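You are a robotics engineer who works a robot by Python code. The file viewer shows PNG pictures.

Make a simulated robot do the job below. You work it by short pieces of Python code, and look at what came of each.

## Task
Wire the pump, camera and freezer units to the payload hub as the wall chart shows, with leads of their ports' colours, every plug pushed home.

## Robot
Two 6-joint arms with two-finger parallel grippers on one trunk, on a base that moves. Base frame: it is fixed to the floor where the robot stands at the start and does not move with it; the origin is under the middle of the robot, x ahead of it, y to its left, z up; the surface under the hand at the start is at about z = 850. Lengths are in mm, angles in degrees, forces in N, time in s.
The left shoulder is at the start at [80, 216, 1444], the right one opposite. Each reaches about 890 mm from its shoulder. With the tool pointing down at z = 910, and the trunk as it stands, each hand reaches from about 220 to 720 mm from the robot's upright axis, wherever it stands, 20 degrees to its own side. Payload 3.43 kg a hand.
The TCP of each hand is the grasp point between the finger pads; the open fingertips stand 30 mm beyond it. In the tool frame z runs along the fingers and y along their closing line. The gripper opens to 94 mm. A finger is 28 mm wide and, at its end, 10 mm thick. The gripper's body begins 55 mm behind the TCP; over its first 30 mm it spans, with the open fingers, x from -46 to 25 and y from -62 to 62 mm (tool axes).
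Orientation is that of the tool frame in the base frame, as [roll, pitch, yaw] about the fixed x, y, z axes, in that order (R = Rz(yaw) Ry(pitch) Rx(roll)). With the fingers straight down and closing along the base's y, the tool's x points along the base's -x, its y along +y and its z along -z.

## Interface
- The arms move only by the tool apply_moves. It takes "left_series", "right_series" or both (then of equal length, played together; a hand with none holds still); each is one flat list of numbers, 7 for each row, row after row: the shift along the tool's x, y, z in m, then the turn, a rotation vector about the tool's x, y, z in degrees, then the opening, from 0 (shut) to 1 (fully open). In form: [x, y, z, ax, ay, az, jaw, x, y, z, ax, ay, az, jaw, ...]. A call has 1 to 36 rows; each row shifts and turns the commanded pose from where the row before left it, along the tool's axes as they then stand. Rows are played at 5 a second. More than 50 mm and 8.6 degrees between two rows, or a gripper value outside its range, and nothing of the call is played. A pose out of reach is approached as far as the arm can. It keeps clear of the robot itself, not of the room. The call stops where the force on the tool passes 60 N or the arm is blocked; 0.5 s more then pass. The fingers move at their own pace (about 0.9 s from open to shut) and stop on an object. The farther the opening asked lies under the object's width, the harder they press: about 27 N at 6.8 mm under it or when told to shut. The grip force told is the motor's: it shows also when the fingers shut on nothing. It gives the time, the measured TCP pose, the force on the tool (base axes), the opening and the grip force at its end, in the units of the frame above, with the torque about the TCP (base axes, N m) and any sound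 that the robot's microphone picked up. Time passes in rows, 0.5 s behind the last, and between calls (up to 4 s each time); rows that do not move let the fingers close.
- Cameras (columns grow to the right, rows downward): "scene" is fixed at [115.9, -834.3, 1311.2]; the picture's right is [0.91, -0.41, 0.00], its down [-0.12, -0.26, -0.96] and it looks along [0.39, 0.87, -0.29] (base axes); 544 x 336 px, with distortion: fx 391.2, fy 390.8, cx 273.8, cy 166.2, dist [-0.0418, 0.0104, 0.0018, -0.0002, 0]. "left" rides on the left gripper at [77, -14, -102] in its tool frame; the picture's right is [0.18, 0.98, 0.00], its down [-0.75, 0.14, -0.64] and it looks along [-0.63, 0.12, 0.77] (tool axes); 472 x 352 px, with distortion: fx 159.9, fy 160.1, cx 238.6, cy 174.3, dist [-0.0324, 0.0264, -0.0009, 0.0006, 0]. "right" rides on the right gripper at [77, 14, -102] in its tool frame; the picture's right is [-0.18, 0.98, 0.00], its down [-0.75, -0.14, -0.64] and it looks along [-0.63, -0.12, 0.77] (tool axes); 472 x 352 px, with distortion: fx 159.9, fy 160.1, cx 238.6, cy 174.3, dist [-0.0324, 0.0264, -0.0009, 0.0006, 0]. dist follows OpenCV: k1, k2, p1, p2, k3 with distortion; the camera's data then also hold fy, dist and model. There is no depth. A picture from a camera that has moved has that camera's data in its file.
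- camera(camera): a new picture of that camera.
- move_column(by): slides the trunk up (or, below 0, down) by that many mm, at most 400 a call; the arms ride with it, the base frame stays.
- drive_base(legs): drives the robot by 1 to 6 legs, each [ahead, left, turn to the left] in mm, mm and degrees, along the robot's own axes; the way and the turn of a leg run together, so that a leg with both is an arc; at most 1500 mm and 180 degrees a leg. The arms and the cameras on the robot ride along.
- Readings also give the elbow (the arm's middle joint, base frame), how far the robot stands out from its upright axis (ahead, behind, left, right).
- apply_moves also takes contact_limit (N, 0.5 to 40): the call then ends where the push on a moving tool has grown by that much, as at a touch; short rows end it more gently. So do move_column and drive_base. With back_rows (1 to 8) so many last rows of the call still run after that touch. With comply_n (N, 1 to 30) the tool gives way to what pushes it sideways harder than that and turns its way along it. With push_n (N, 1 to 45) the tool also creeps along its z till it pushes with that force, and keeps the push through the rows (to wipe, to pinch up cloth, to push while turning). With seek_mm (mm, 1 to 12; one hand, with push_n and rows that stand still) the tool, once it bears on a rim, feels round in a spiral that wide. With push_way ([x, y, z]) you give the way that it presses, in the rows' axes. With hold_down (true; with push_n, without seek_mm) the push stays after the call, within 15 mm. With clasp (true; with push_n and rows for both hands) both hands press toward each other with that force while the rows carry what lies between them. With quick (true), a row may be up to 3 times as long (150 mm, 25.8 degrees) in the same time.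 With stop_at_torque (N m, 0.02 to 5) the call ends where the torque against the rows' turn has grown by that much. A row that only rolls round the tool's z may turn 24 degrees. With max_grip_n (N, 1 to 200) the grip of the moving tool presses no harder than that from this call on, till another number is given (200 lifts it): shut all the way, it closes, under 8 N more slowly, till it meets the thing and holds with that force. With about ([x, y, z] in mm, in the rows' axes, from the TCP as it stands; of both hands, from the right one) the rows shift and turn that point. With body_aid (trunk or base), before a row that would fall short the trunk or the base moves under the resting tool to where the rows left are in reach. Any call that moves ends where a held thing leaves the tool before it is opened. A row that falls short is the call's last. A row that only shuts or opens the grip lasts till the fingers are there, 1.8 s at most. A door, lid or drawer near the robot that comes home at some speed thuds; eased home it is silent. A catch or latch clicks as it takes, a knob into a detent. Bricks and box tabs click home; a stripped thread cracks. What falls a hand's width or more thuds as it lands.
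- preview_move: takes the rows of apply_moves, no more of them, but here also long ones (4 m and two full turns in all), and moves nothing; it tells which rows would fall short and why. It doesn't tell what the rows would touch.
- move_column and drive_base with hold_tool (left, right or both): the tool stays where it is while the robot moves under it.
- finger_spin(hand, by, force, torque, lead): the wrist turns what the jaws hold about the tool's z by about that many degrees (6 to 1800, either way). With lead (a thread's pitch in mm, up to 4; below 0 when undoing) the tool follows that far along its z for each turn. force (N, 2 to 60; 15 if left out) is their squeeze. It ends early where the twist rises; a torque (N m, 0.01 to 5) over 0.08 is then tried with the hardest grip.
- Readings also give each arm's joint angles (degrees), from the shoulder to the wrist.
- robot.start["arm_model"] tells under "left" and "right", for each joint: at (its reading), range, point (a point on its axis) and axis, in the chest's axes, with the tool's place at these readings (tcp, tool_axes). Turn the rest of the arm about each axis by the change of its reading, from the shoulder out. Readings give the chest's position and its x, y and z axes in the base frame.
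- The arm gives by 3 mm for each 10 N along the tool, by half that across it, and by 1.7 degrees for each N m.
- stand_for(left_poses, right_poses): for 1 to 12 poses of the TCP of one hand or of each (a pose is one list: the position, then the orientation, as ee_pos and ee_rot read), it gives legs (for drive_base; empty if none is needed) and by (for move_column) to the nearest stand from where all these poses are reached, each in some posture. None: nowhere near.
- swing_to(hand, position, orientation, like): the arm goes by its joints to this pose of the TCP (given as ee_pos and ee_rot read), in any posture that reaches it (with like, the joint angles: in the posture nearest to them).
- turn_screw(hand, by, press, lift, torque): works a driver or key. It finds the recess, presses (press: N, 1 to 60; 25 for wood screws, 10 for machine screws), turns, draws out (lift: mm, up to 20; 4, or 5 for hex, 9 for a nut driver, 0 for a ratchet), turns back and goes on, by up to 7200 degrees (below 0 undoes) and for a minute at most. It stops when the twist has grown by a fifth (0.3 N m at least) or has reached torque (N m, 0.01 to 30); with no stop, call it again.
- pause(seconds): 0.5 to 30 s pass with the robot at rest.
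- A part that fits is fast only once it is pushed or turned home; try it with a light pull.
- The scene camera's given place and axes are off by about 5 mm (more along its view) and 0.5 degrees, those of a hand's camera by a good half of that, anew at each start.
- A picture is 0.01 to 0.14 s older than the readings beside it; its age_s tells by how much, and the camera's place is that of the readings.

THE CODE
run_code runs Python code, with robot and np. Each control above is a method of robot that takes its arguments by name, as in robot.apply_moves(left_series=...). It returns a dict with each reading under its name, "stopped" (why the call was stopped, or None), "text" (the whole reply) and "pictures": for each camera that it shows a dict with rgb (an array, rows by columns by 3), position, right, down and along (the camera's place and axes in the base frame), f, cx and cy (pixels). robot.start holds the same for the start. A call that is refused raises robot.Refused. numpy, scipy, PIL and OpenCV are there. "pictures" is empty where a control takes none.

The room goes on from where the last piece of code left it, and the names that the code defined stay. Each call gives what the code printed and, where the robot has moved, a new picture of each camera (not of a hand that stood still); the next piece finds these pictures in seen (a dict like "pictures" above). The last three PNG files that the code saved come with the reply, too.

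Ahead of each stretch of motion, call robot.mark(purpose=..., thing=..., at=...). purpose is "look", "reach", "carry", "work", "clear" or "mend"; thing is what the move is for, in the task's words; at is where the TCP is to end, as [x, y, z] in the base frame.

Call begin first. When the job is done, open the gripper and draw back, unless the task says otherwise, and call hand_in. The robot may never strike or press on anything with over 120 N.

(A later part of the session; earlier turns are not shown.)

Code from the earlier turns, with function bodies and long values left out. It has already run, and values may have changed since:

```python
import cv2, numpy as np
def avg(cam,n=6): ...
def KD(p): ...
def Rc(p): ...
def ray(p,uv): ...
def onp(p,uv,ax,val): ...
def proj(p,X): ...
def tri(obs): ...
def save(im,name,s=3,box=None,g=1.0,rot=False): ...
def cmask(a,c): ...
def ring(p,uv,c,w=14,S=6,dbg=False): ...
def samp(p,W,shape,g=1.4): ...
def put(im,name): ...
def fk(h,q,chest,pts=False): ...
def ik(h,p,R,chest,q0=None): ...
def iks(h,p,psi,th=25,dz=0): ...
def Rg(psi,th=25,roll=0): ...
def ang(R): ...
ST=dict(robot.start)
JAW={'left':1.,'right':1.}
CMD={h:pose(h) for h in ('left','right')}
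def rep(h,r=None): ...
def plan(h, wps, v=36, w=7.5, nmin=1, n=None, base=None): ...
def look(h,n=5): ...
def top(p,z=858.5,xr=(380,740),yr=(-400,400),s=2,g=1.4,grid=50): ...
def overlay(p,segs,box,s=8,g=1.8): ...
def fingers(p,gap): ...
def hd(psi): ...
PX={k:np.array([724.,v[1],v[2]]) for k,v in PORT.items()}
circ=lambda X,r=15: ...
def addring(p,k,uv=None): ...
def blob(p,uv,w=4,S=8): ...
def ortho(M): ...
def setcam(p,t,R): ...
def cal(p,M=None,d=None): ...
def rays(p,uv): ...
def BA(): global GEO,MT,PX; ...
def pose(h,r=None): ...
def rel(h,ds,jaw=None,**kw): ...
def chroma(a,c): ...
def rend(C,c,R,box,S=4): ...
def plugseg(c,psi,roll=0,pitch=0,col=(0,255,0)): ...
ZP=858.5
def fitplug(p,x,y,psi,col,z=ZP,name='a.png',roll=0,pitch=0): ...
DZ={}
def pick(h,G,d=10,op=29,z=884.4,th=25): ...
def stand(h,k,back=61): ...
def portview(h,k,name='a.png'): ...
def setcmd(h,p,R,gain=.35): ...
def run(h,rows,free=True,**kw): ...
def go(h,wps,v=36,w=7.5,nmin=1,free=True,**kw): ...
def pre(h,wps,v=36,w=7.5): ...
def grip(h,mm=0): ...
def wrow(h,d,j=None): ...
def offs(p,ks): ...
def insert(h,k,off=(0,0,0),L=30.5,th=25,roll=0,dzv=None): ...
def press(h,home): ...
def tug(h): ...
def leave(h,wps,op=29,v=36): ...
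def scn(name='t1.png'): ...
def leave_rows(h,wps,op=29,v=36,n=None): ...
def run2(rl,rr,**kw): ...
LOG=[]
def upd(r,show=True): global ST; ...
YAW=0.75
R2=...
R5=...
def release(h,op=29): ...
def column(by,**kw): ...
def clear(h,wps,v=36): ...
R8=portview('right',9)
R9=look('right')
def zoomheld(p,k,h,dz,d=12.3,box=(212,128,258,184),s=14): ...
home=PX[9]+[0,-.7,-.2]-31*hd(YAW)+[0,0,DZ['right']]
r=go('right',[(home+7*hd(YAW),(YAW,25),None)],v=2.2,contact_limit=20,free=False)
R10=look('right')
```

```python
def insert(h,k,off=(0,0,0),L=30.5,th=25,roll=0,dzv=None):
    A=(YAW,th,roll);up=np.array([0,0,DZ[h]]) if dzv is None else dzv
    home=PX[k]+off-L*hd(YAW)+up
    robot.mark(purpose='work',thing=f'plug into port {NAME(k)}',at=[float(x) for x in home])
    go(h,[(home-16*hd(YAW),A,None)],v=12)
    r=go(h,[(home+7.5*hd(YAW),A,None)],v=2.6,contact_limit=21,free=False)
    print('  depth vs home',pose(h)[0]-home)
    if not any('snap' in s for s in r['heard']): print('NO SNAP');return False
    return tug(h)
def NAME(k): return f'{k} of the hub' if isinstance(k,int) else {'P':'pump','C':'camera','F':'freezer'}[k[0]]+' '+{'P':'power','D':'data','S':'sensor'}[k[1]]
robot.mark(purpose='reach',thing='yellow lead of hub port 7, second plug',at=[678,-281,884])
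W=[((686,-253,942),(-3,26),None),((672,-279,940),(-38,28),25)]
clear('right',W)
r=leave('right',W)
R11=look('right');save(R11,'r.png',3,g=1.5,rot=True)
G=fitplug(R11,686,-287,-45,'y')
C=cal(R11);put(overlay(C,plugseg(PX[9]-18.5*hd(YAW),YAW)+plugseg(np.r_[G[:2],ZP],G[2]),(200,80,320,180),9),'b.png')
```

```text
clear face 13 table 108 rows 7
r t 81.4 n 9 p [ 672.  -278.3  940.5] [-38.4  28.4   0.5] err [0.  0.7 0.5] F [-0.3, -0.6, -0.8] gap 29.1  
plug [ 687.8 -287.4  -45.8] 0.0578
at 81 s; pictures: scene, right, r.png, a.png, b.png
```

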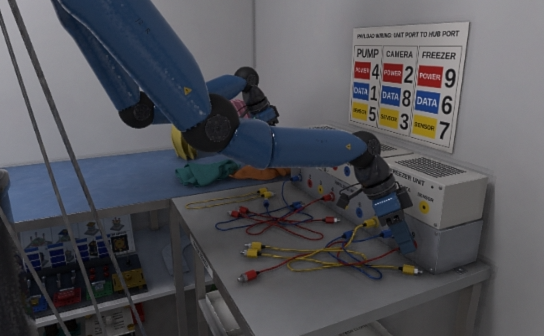

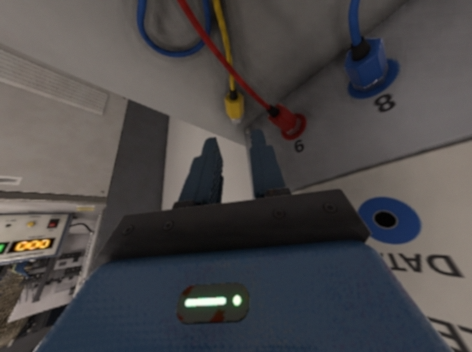

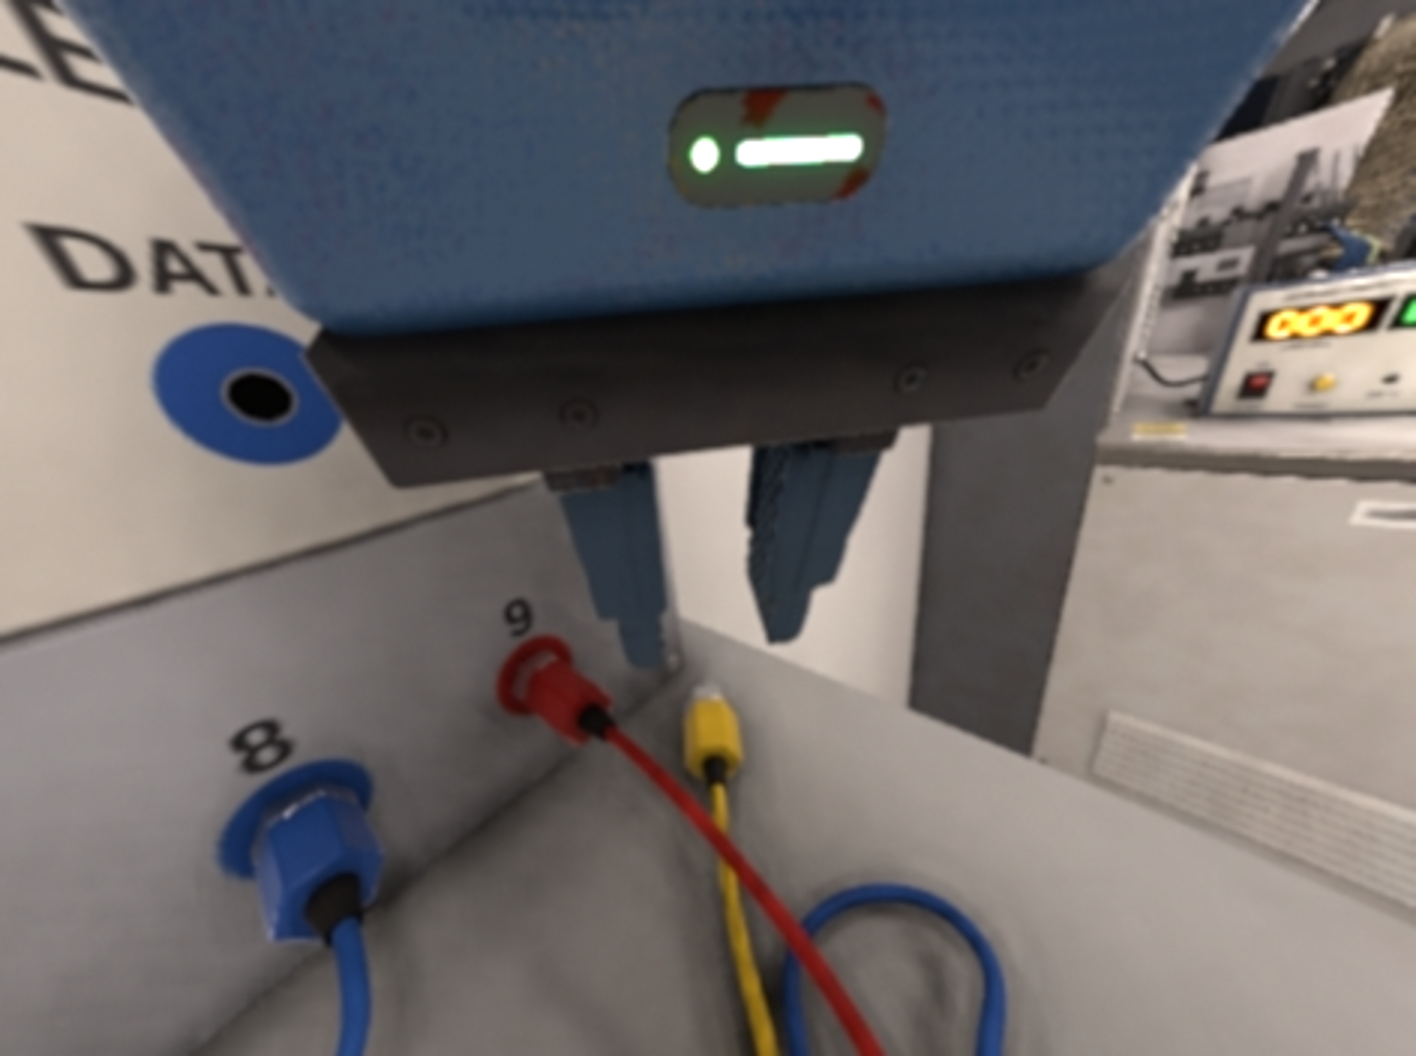

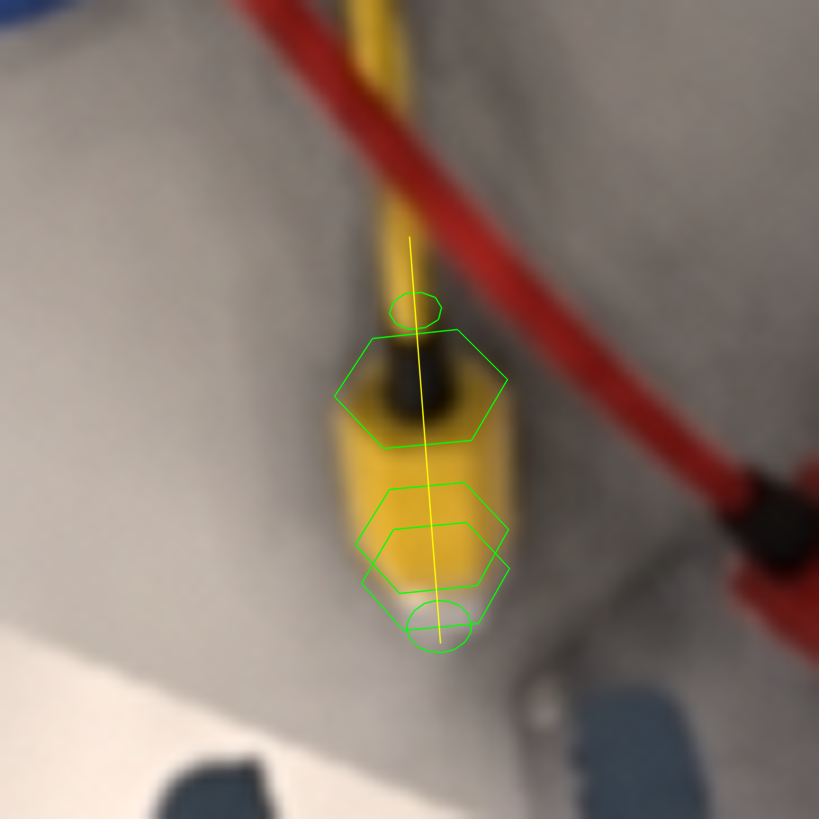

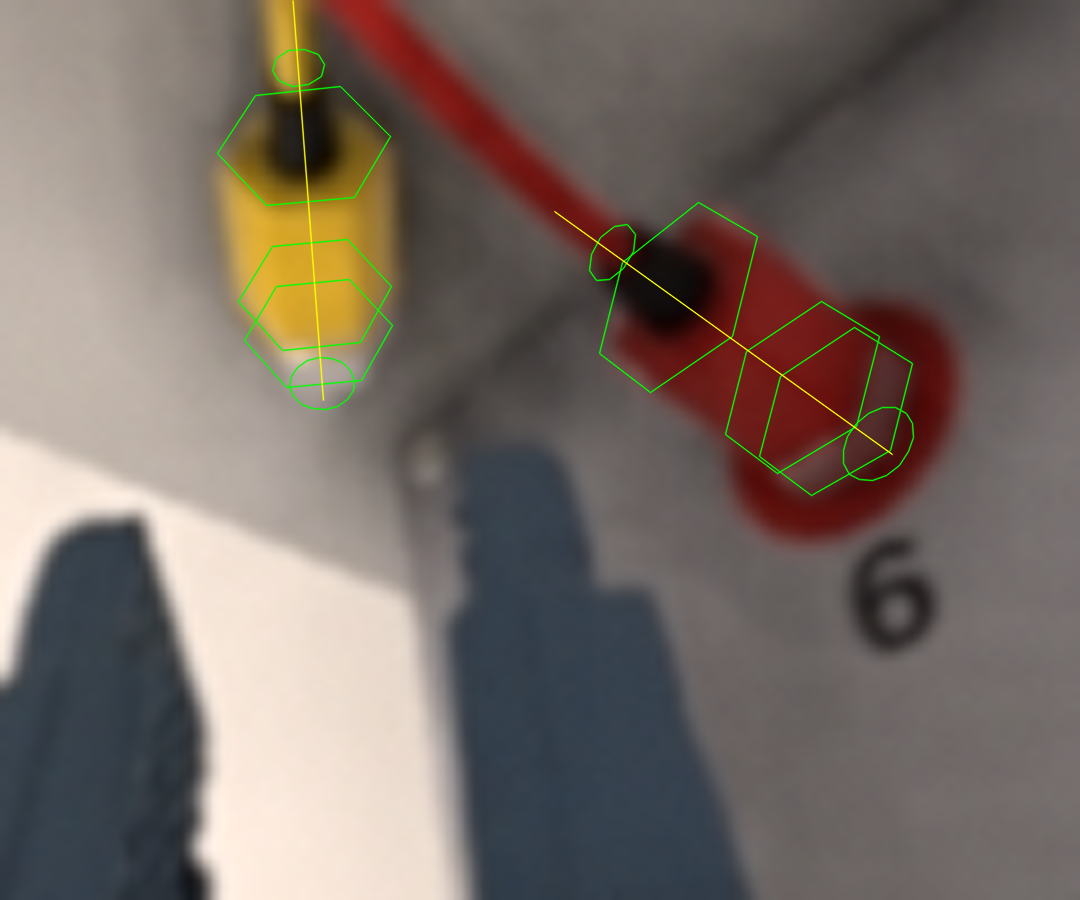

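```python
_plan=plan
def plan(h,wps,v=36,w=7.5,nmin=1,n=None,base=None):
    rows,Q=_plan(h,wps,v,w,nmin,n,base)
    js=[JAW[h]]
    for _,_,j in wps: js.append(js[-1] if j is None else j/94.)
    js=np.array(js)
    if np.ptp(js)<16/94.:  # small changes go in one step
        cur=js[0]
        for r in rows:
            if abs(r[6]-cur)>1e-4:
                c=js[(js-cur)*(r[6]-cur)>0];cur=c[np.argmin(np.abs(c-cur))] if len(c) and abs(r[6]-js[0])>abs(cur-js[0]) else cur
            r[6]=cur
        rows[-1,6]=js[-1]
    return rows,Q
def lat(psi): return hd(psi+90)
psi=-39;c=np.r_[G[:2],0]-11*hd(psi)-1.0*lat(psi)
JAW['right']=25/94.
r=go('right',[(c+[0,0,926],(psi,28),25)],v=12)
if ST['right_finger_gap']<26.5:
    r=go('right',[(c+[0,0,884.5],(psi,28),25)],v=5,contact_limit=5)
R12=look('right');save(R12,'r.png',3,g=1.5,rot=True)
```

```text
r t 82.4 n 3 p [ 677.3 -281.   925.9] [-38.8  28.3   0.4] err [-1.3  0.3 -0.1] F [-0.2, 0.8, 1.2] gap 25.2  
r t 84.8 n 10 p [ 679.3 -281.9  886. ] [-39.2  28.1   0.4] err [ 0.8 -0.6  1.5] F [0.4, -1.3, 3.2] gap 25.0
at 85 s; pictures: scene, right, r.png
```

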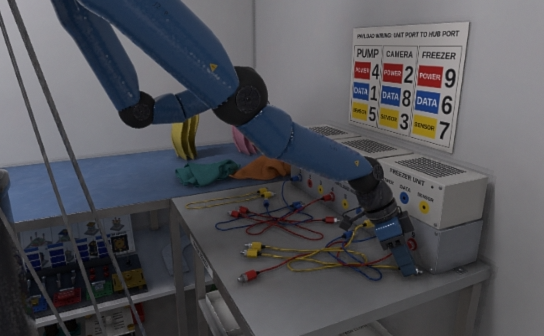

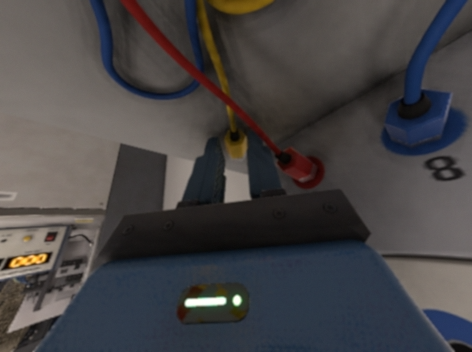

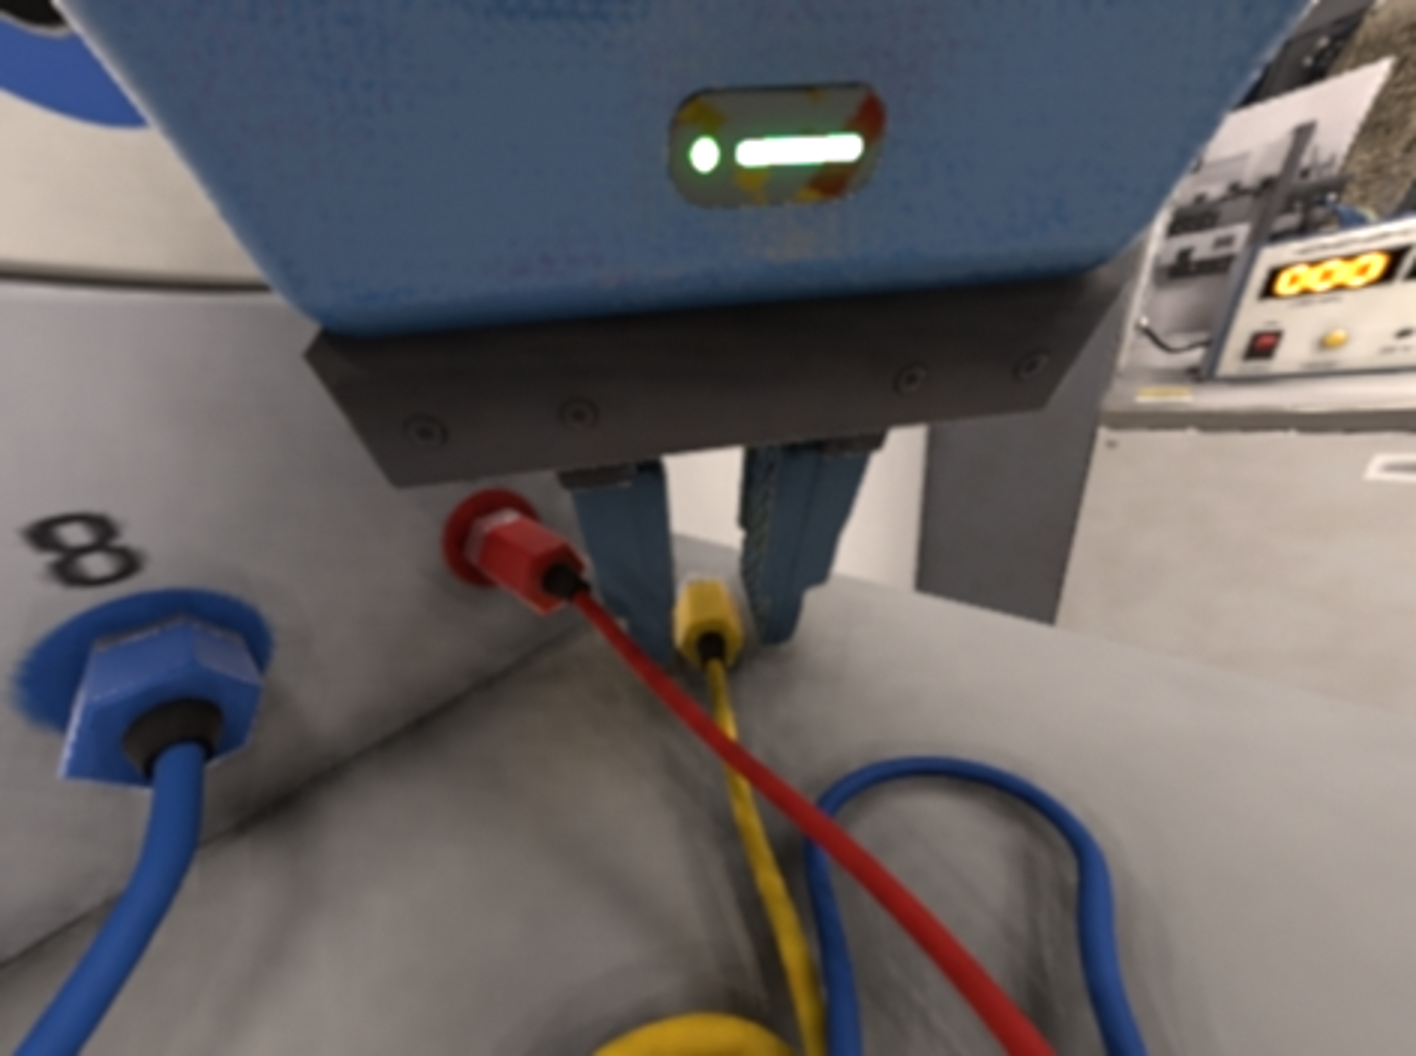

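```python
grip('right');DZ['right']=pose('right')[0][2]*.6+884.5*.4-ZP;print(DZ)
if 15<ST['right_finger_gap']<20.5:
    robot.mark(purpose='carry',thing='yellow lead, plug for freezer sensor',at=list(stand('right','FS',31)))
    W=[((673,-288,912),(-36,28),None),((650,-296,968),(-18,28),None),(stand('right','FS',63),(YAW,28),None)]
    if clear('right',W): r=go('right',W,v=28)
    R13=portview('right','FS');print(offs(R13,['FD','FP']));save(R13,'r.png',3,g=1.5,rot=True)
```

```text
r t 85.6 n 1 p [ 678.9 -281.2  885.1] [-39.2  28.1   0.3] err [0.1 0.3 0.1] F [-0.8, -0.3, 2.7] gap 18.5  
{'left': np.float64(26.65068399787458), 'right': np.float64(26.345692912857885)}
clear face 8 table 69 rows 7
r t 87.5 n 7 p [ 667.4 -272.6 1014.7] [ 0.5 28.  -0.1] err [-0.1 -1.8 -0.8] F [0.0, 0.1, -0.3] gap 18.5  
  ring FD [-0.04, -0.55] 13.6
  ring FP [-0.06, -0.42] 13.7
[ 0.  -0.1 -0.5]
at 88 s; pictures: scene, right, a.png, r.png
```

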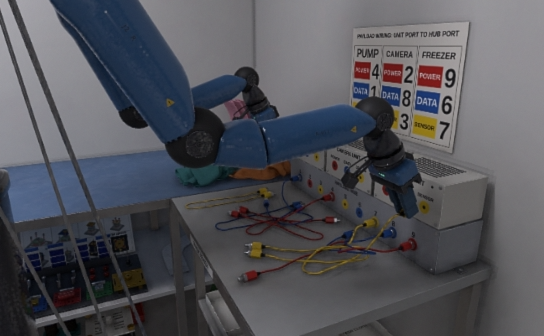

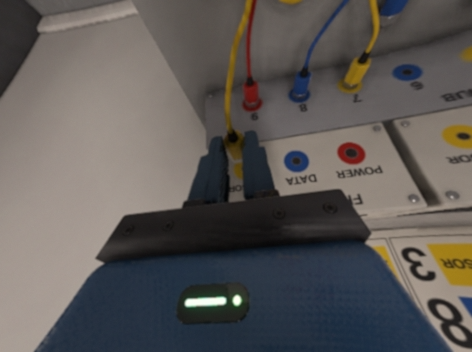

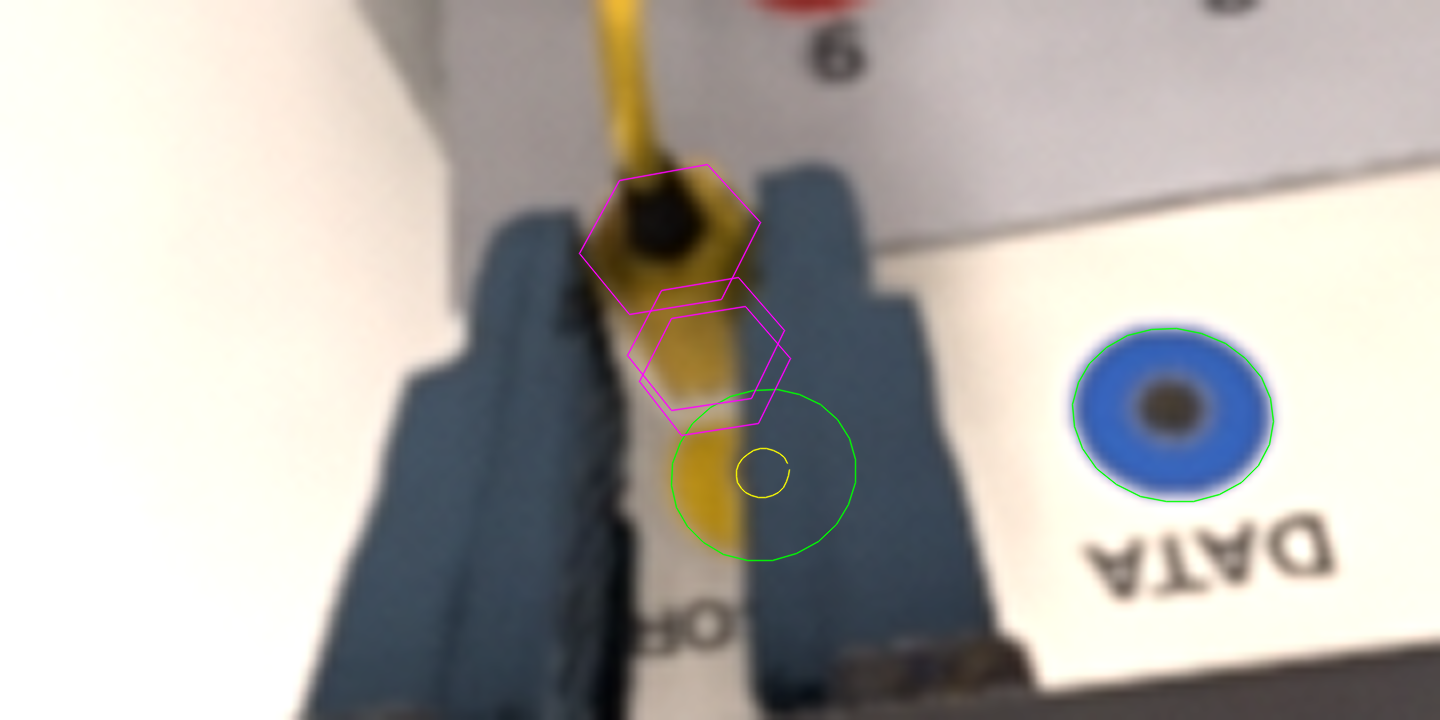

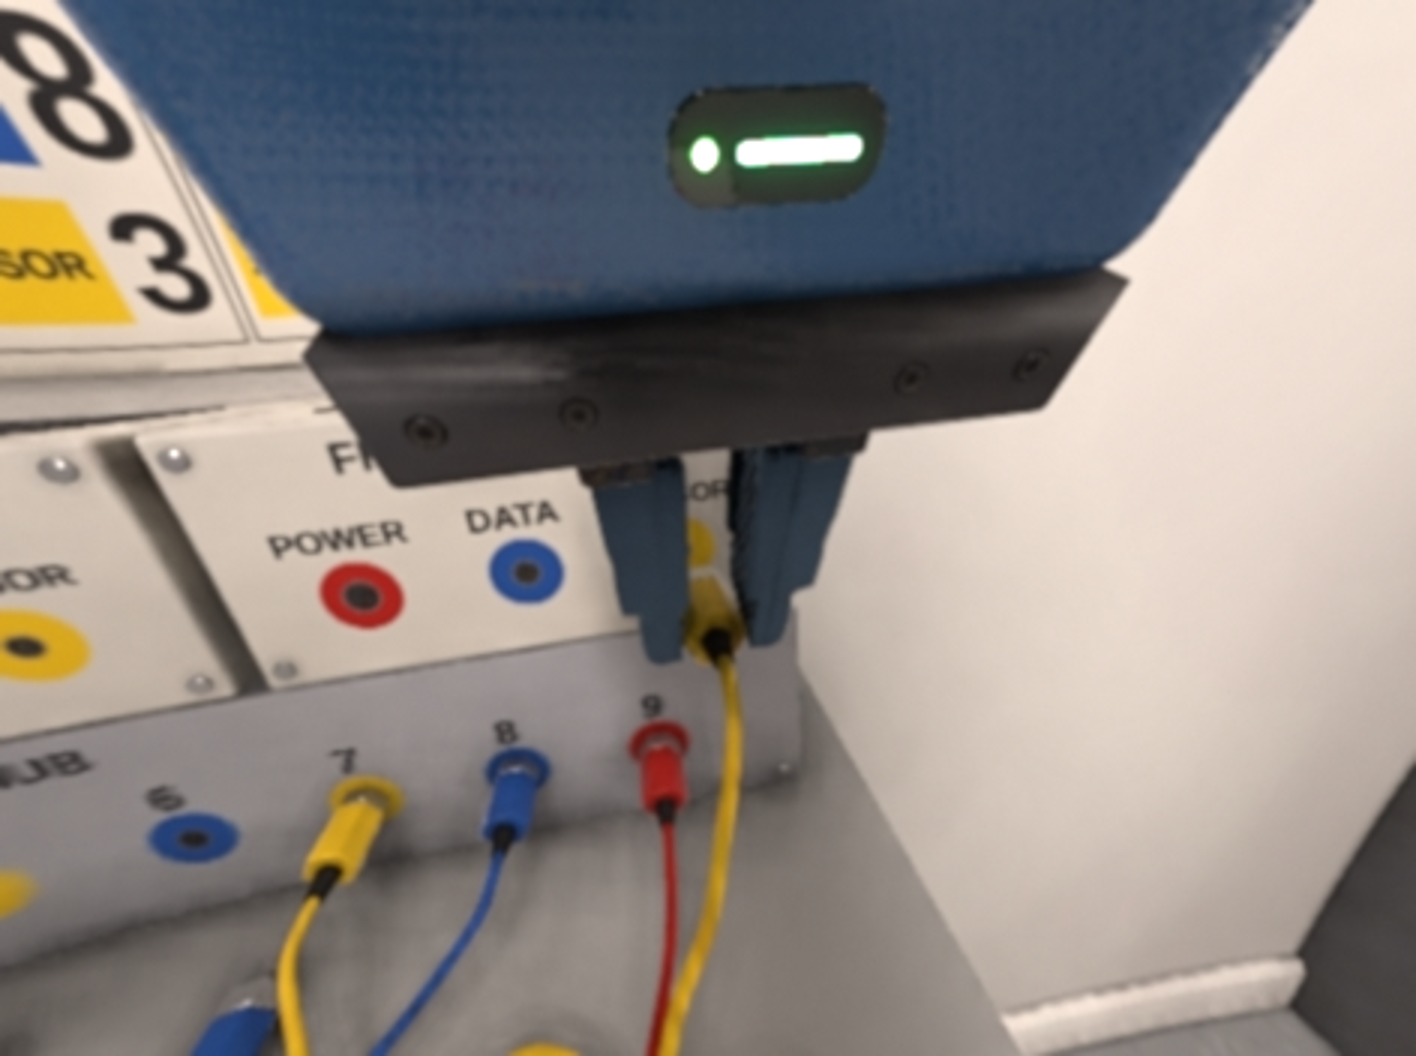

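```python
print(insert('right','FS',np.array([0,0,-.3]),L=30,th=28))
R14=look('right');save(R14,'r.png',3,g=1.5,rot=True);S5=scn()
L10=look('left');put(top(cal(L10),xr=(500,740),yr=(-60,320),s=4,g=1.8,grid=20),'t2.png')
```

```text
r t 88.6 n 3 p [ 683.6 -270.3 1014.2] [ 0.9 28.1 -0.1] err [-0.9  0.2 -1.1] F [0.2, 0.5, -1.4] gap 18.5  
r t 90.9 n 11 p [ 690.2 -269.7 1012.4] [ 0.8 26.5  0.2] err [-17.8   0.5  -2.9] F [-6.7, -0.7, 0.0] gap 18.5  stopped in row 9 (right hand): the force on the tool changed by as much as was asked; the 
  depth vs home [-10.3   0.6  -2.9]
NO SNAP
False
at 91 s; pictures: scene, right, r.png, t1.png, t2.png
```

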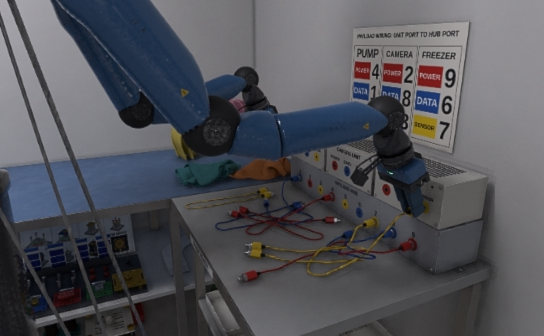

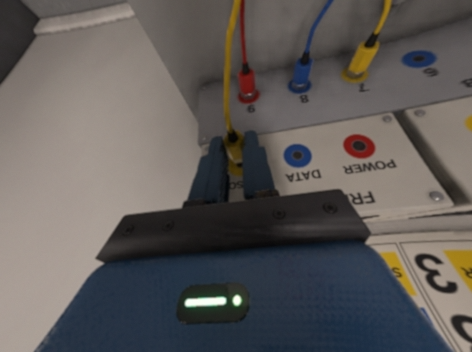

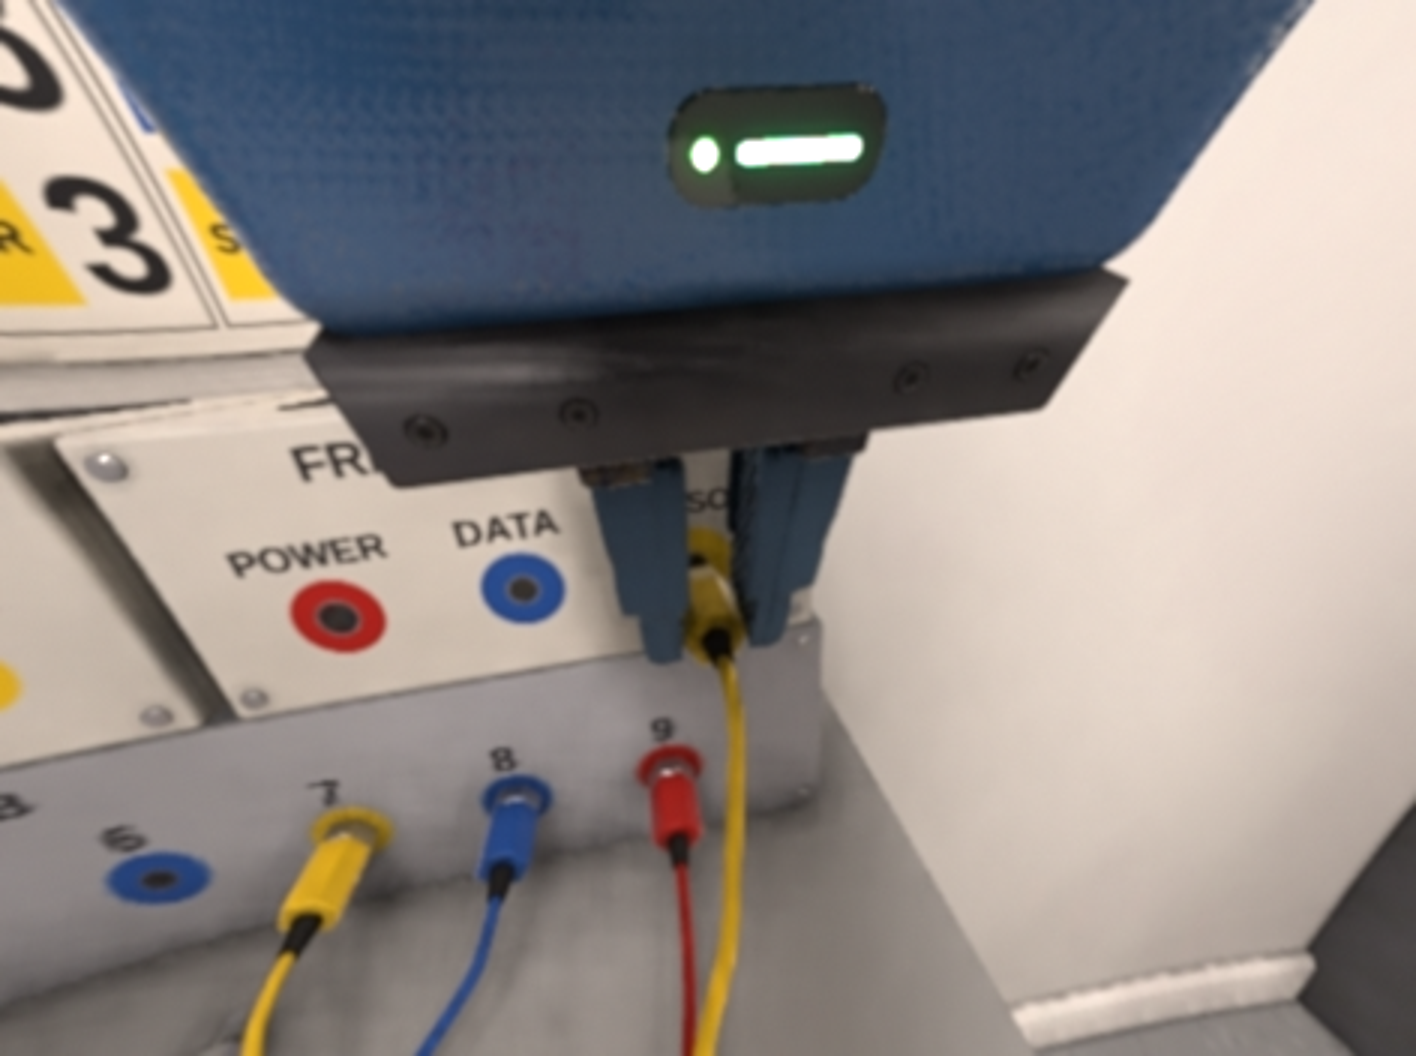

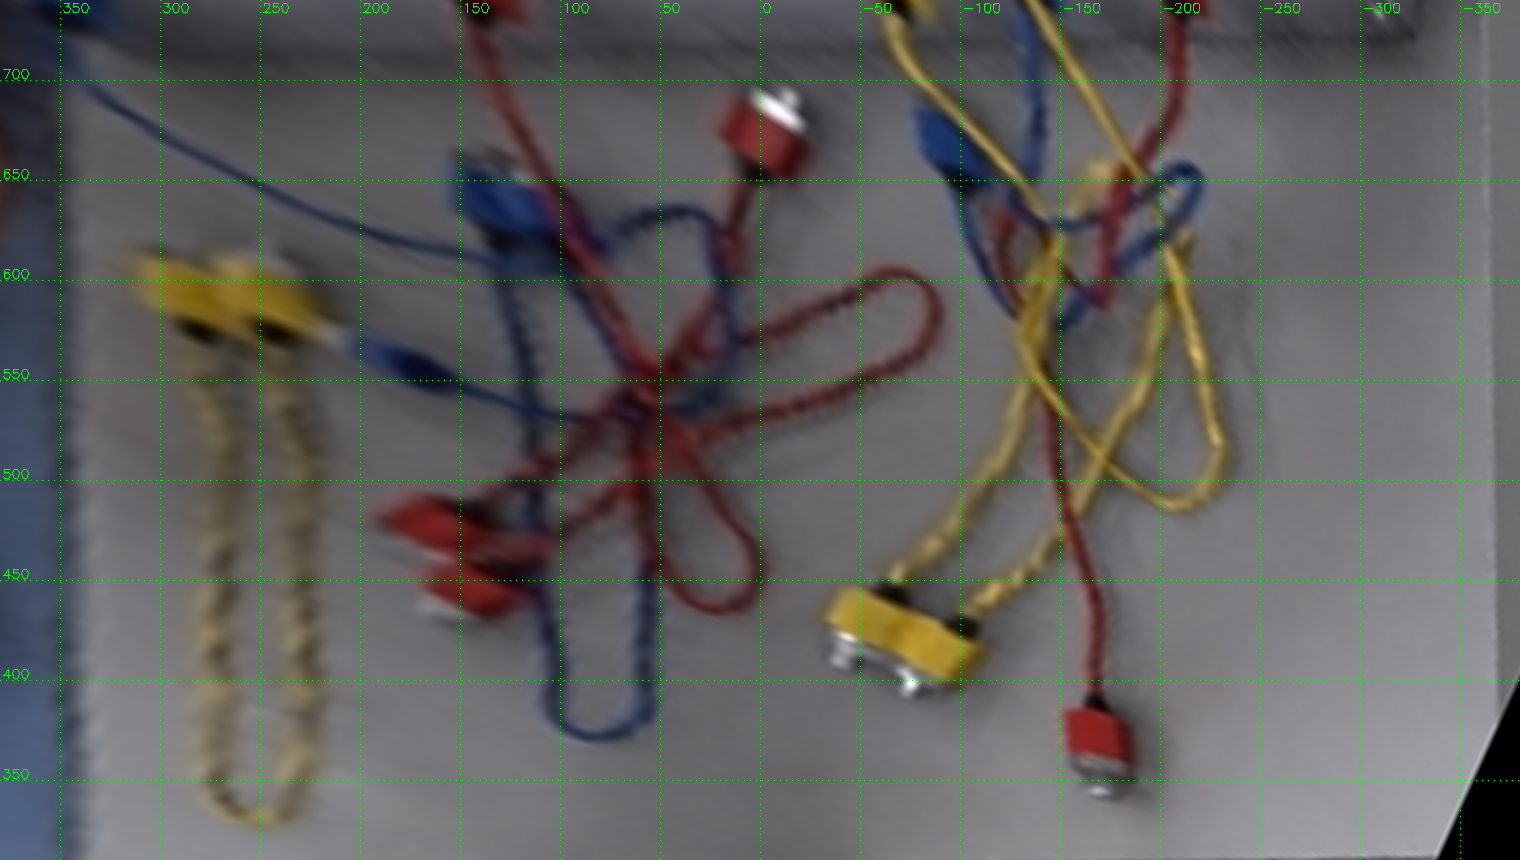

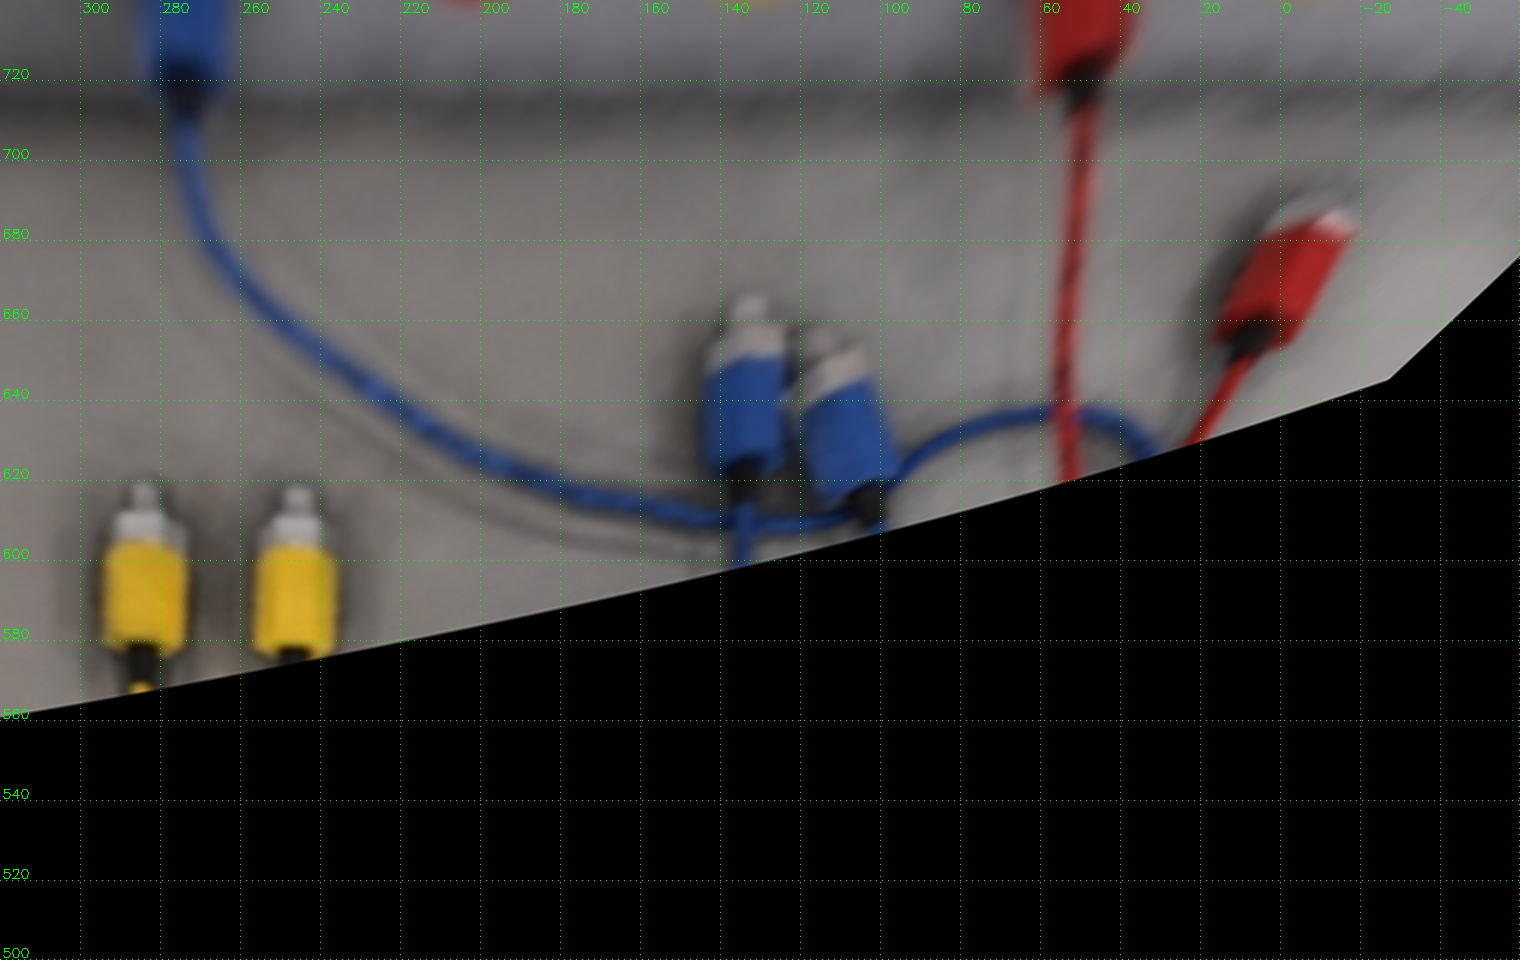

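```python
put(np.hstack([zoomheld(R13,'FS','right',26.3,10.5),zoomheld(R14,'FS','right',25.5,10.5)]),'a.png')
print(offs(R14,['FD','FP']));print(R14['tool'][0],ang(R14['tool'][1]),ST['right_moment'],ST['chest position'])
C=cal(R14);t,R=R14['tool']
```

```text
ring FD [-0.28, 0.01] 13.5
  ring FP [-0.69, 0.02] 13.7
[ 0.  -0.5  0. ]
[ 690.2 -269.7 1012.4] [ 0.8 26.5  0.2] [-0.02, 0.22, -0.03] [-1.3, 0.4, 1499.8]
at 91 s; pictures: a.png
```

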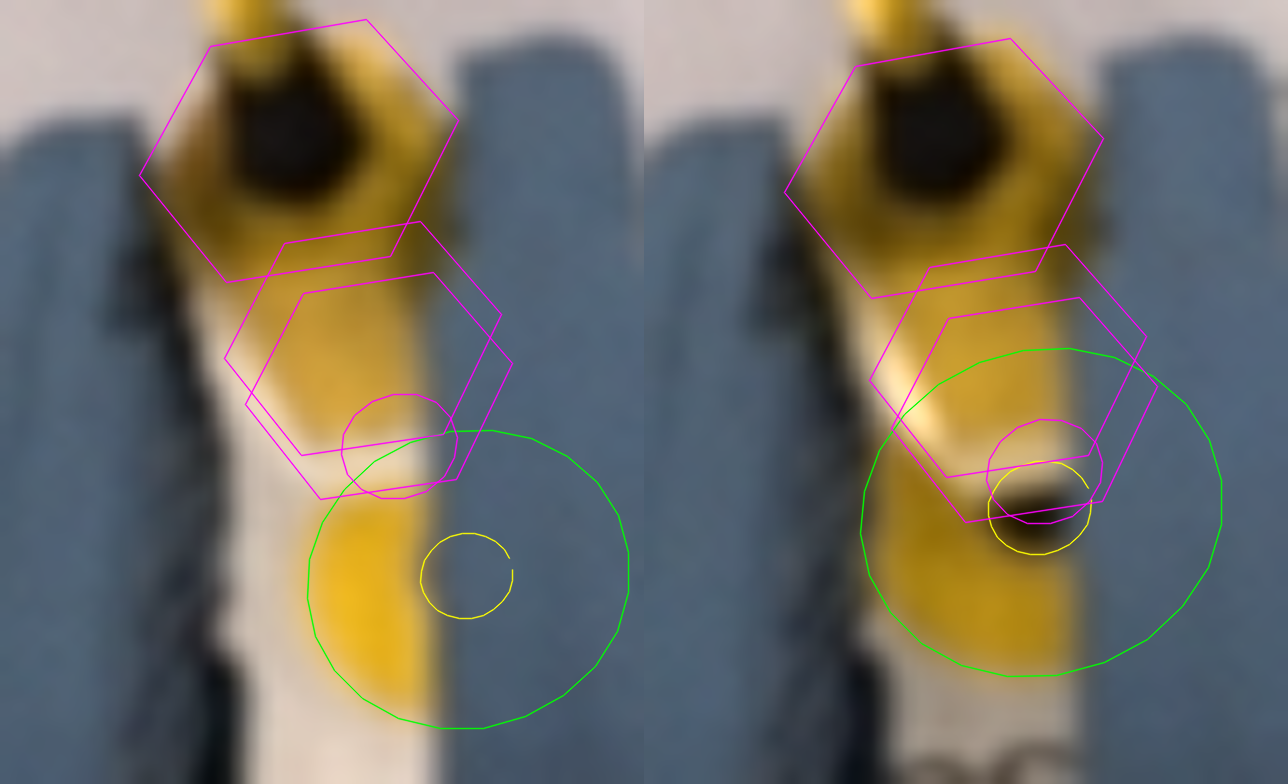

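```python
robot.mark(purpose='mend',thing='yellow plug at freezer sensor port',at=[686,-270.3,1016.5])
CMD['right']=(np.array([692.,-270.3,1015.3]),Rg(YAW,28))
r=go('right',[((685,-270.4,1016.6),(YAW,28),None)],v=5)
R15=look('right');put(np.hstack([zoomheld(R15,'FS','right',26.3,10.5),zoomheld(R14,'FS','right',25.5,10.5)]),'a.png');print(offs(R15,['FD','FP']))
```

```text
r t 92.5 n 3 p [ 685.2 -269.9 1015.4] [ 0.8 28.1 -0. ] err [ 0.2  0.5 -1.2] F [-0.8, 0.5, 0.0] gap 18.5  
  ring FD [-1.32, -0.73] 13.6
  ring FP [-1.38, -0.73] 13.7
[ 0.  -1.3 -0.7]
at 92 s; pictures: scene, right, a.png
```

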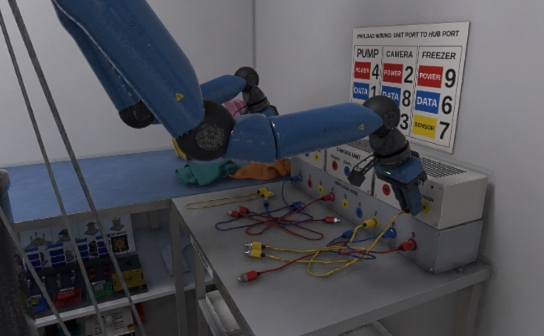

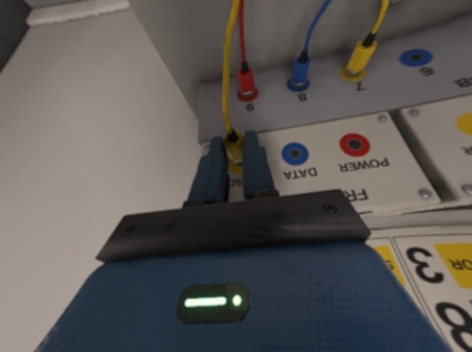

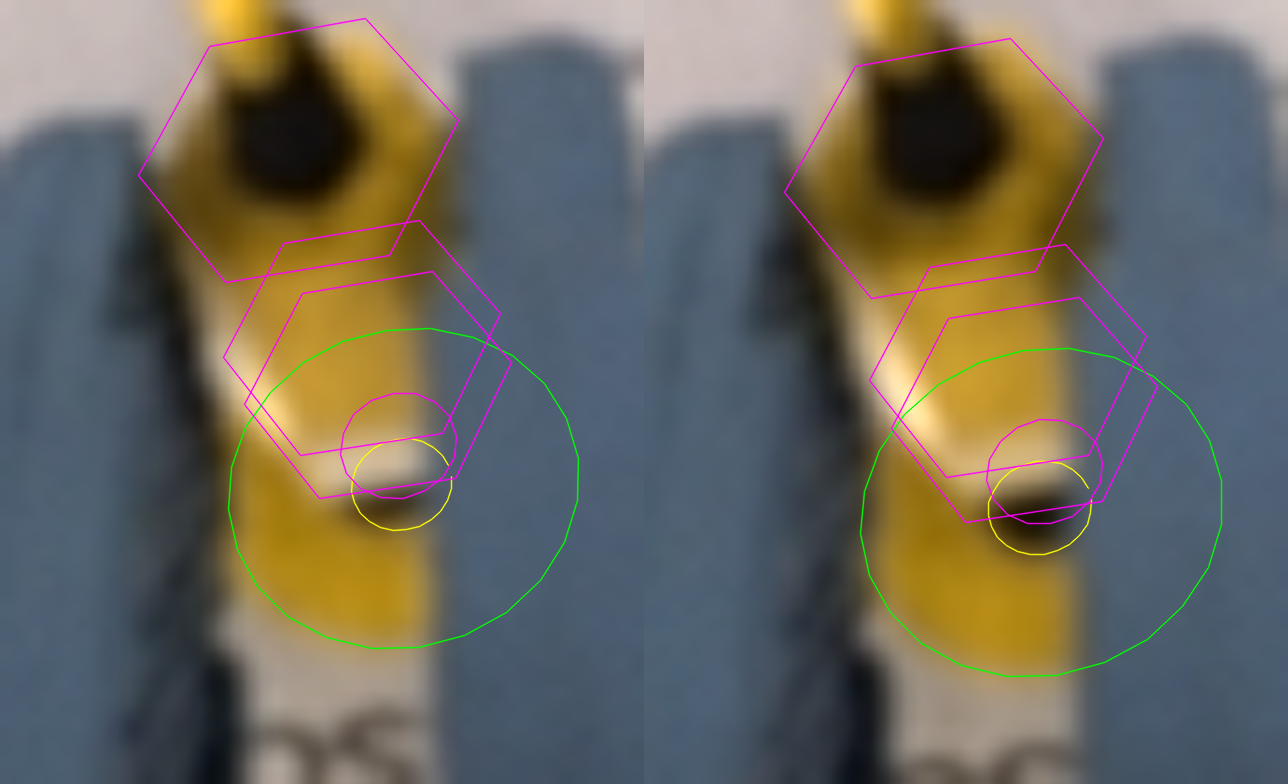

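```python
p0=CMD['right'][0].copy();p1=p0+[2.5,-1.8,0.9]
robot.mark(purpose='work',thing='yellow plug into freezer sensor port',at=[699.5,-272,1016.5])
r=go('right',[(p1,(YAW,28),None),(p1+8*hd(YAW),(YAW,28),None)],v=2.2,contact_limit=7,free=False)
if pose('right')[0][0]>691.3 and not r['stopped']:
    print(press('right',np.array([699.5,0,0])))
R16=look('right');put(np.hstack([zoomheld(R15,'FS','right',27.3),zoomheld(R16,'FS','right',27.3)]),'a.png');print(offs(R16,['FD','FP']))
```

```text
r t 94.1 n 7 p [ 694.2 -269.1 1017.1] [ 1.  27.9  0.1] err [-1.4  2.8  0. ] F [-4.5, 1.8, 0.3] gap 18.5  
r t 95.7 n 6 p [ 700.9 -270.1 1016.3] [ 1.  27.4  0.2] err [-5.6  1.7 -0.8] F [-14.2, 2.3, 0.9] gap 18.5 ['heard: snap'] 
  depth vs home 1.4
r t 96.6 n 4 p [ 700.4 -270.1 1016.2] [ 1.  28.5  0. ] err [ 4.   1.8 -0.8] F [6.2, 1.9, -1.3] gap 18.5  
  pull 6.2 moved -0.5
True
  ring FD [0.06, 0.19] 13.5
  ring FP [-0.46, 0.14] 13.7
[ 0.  -0.2  0.2]
at 97 s; pictures: scene, right, a.png
```

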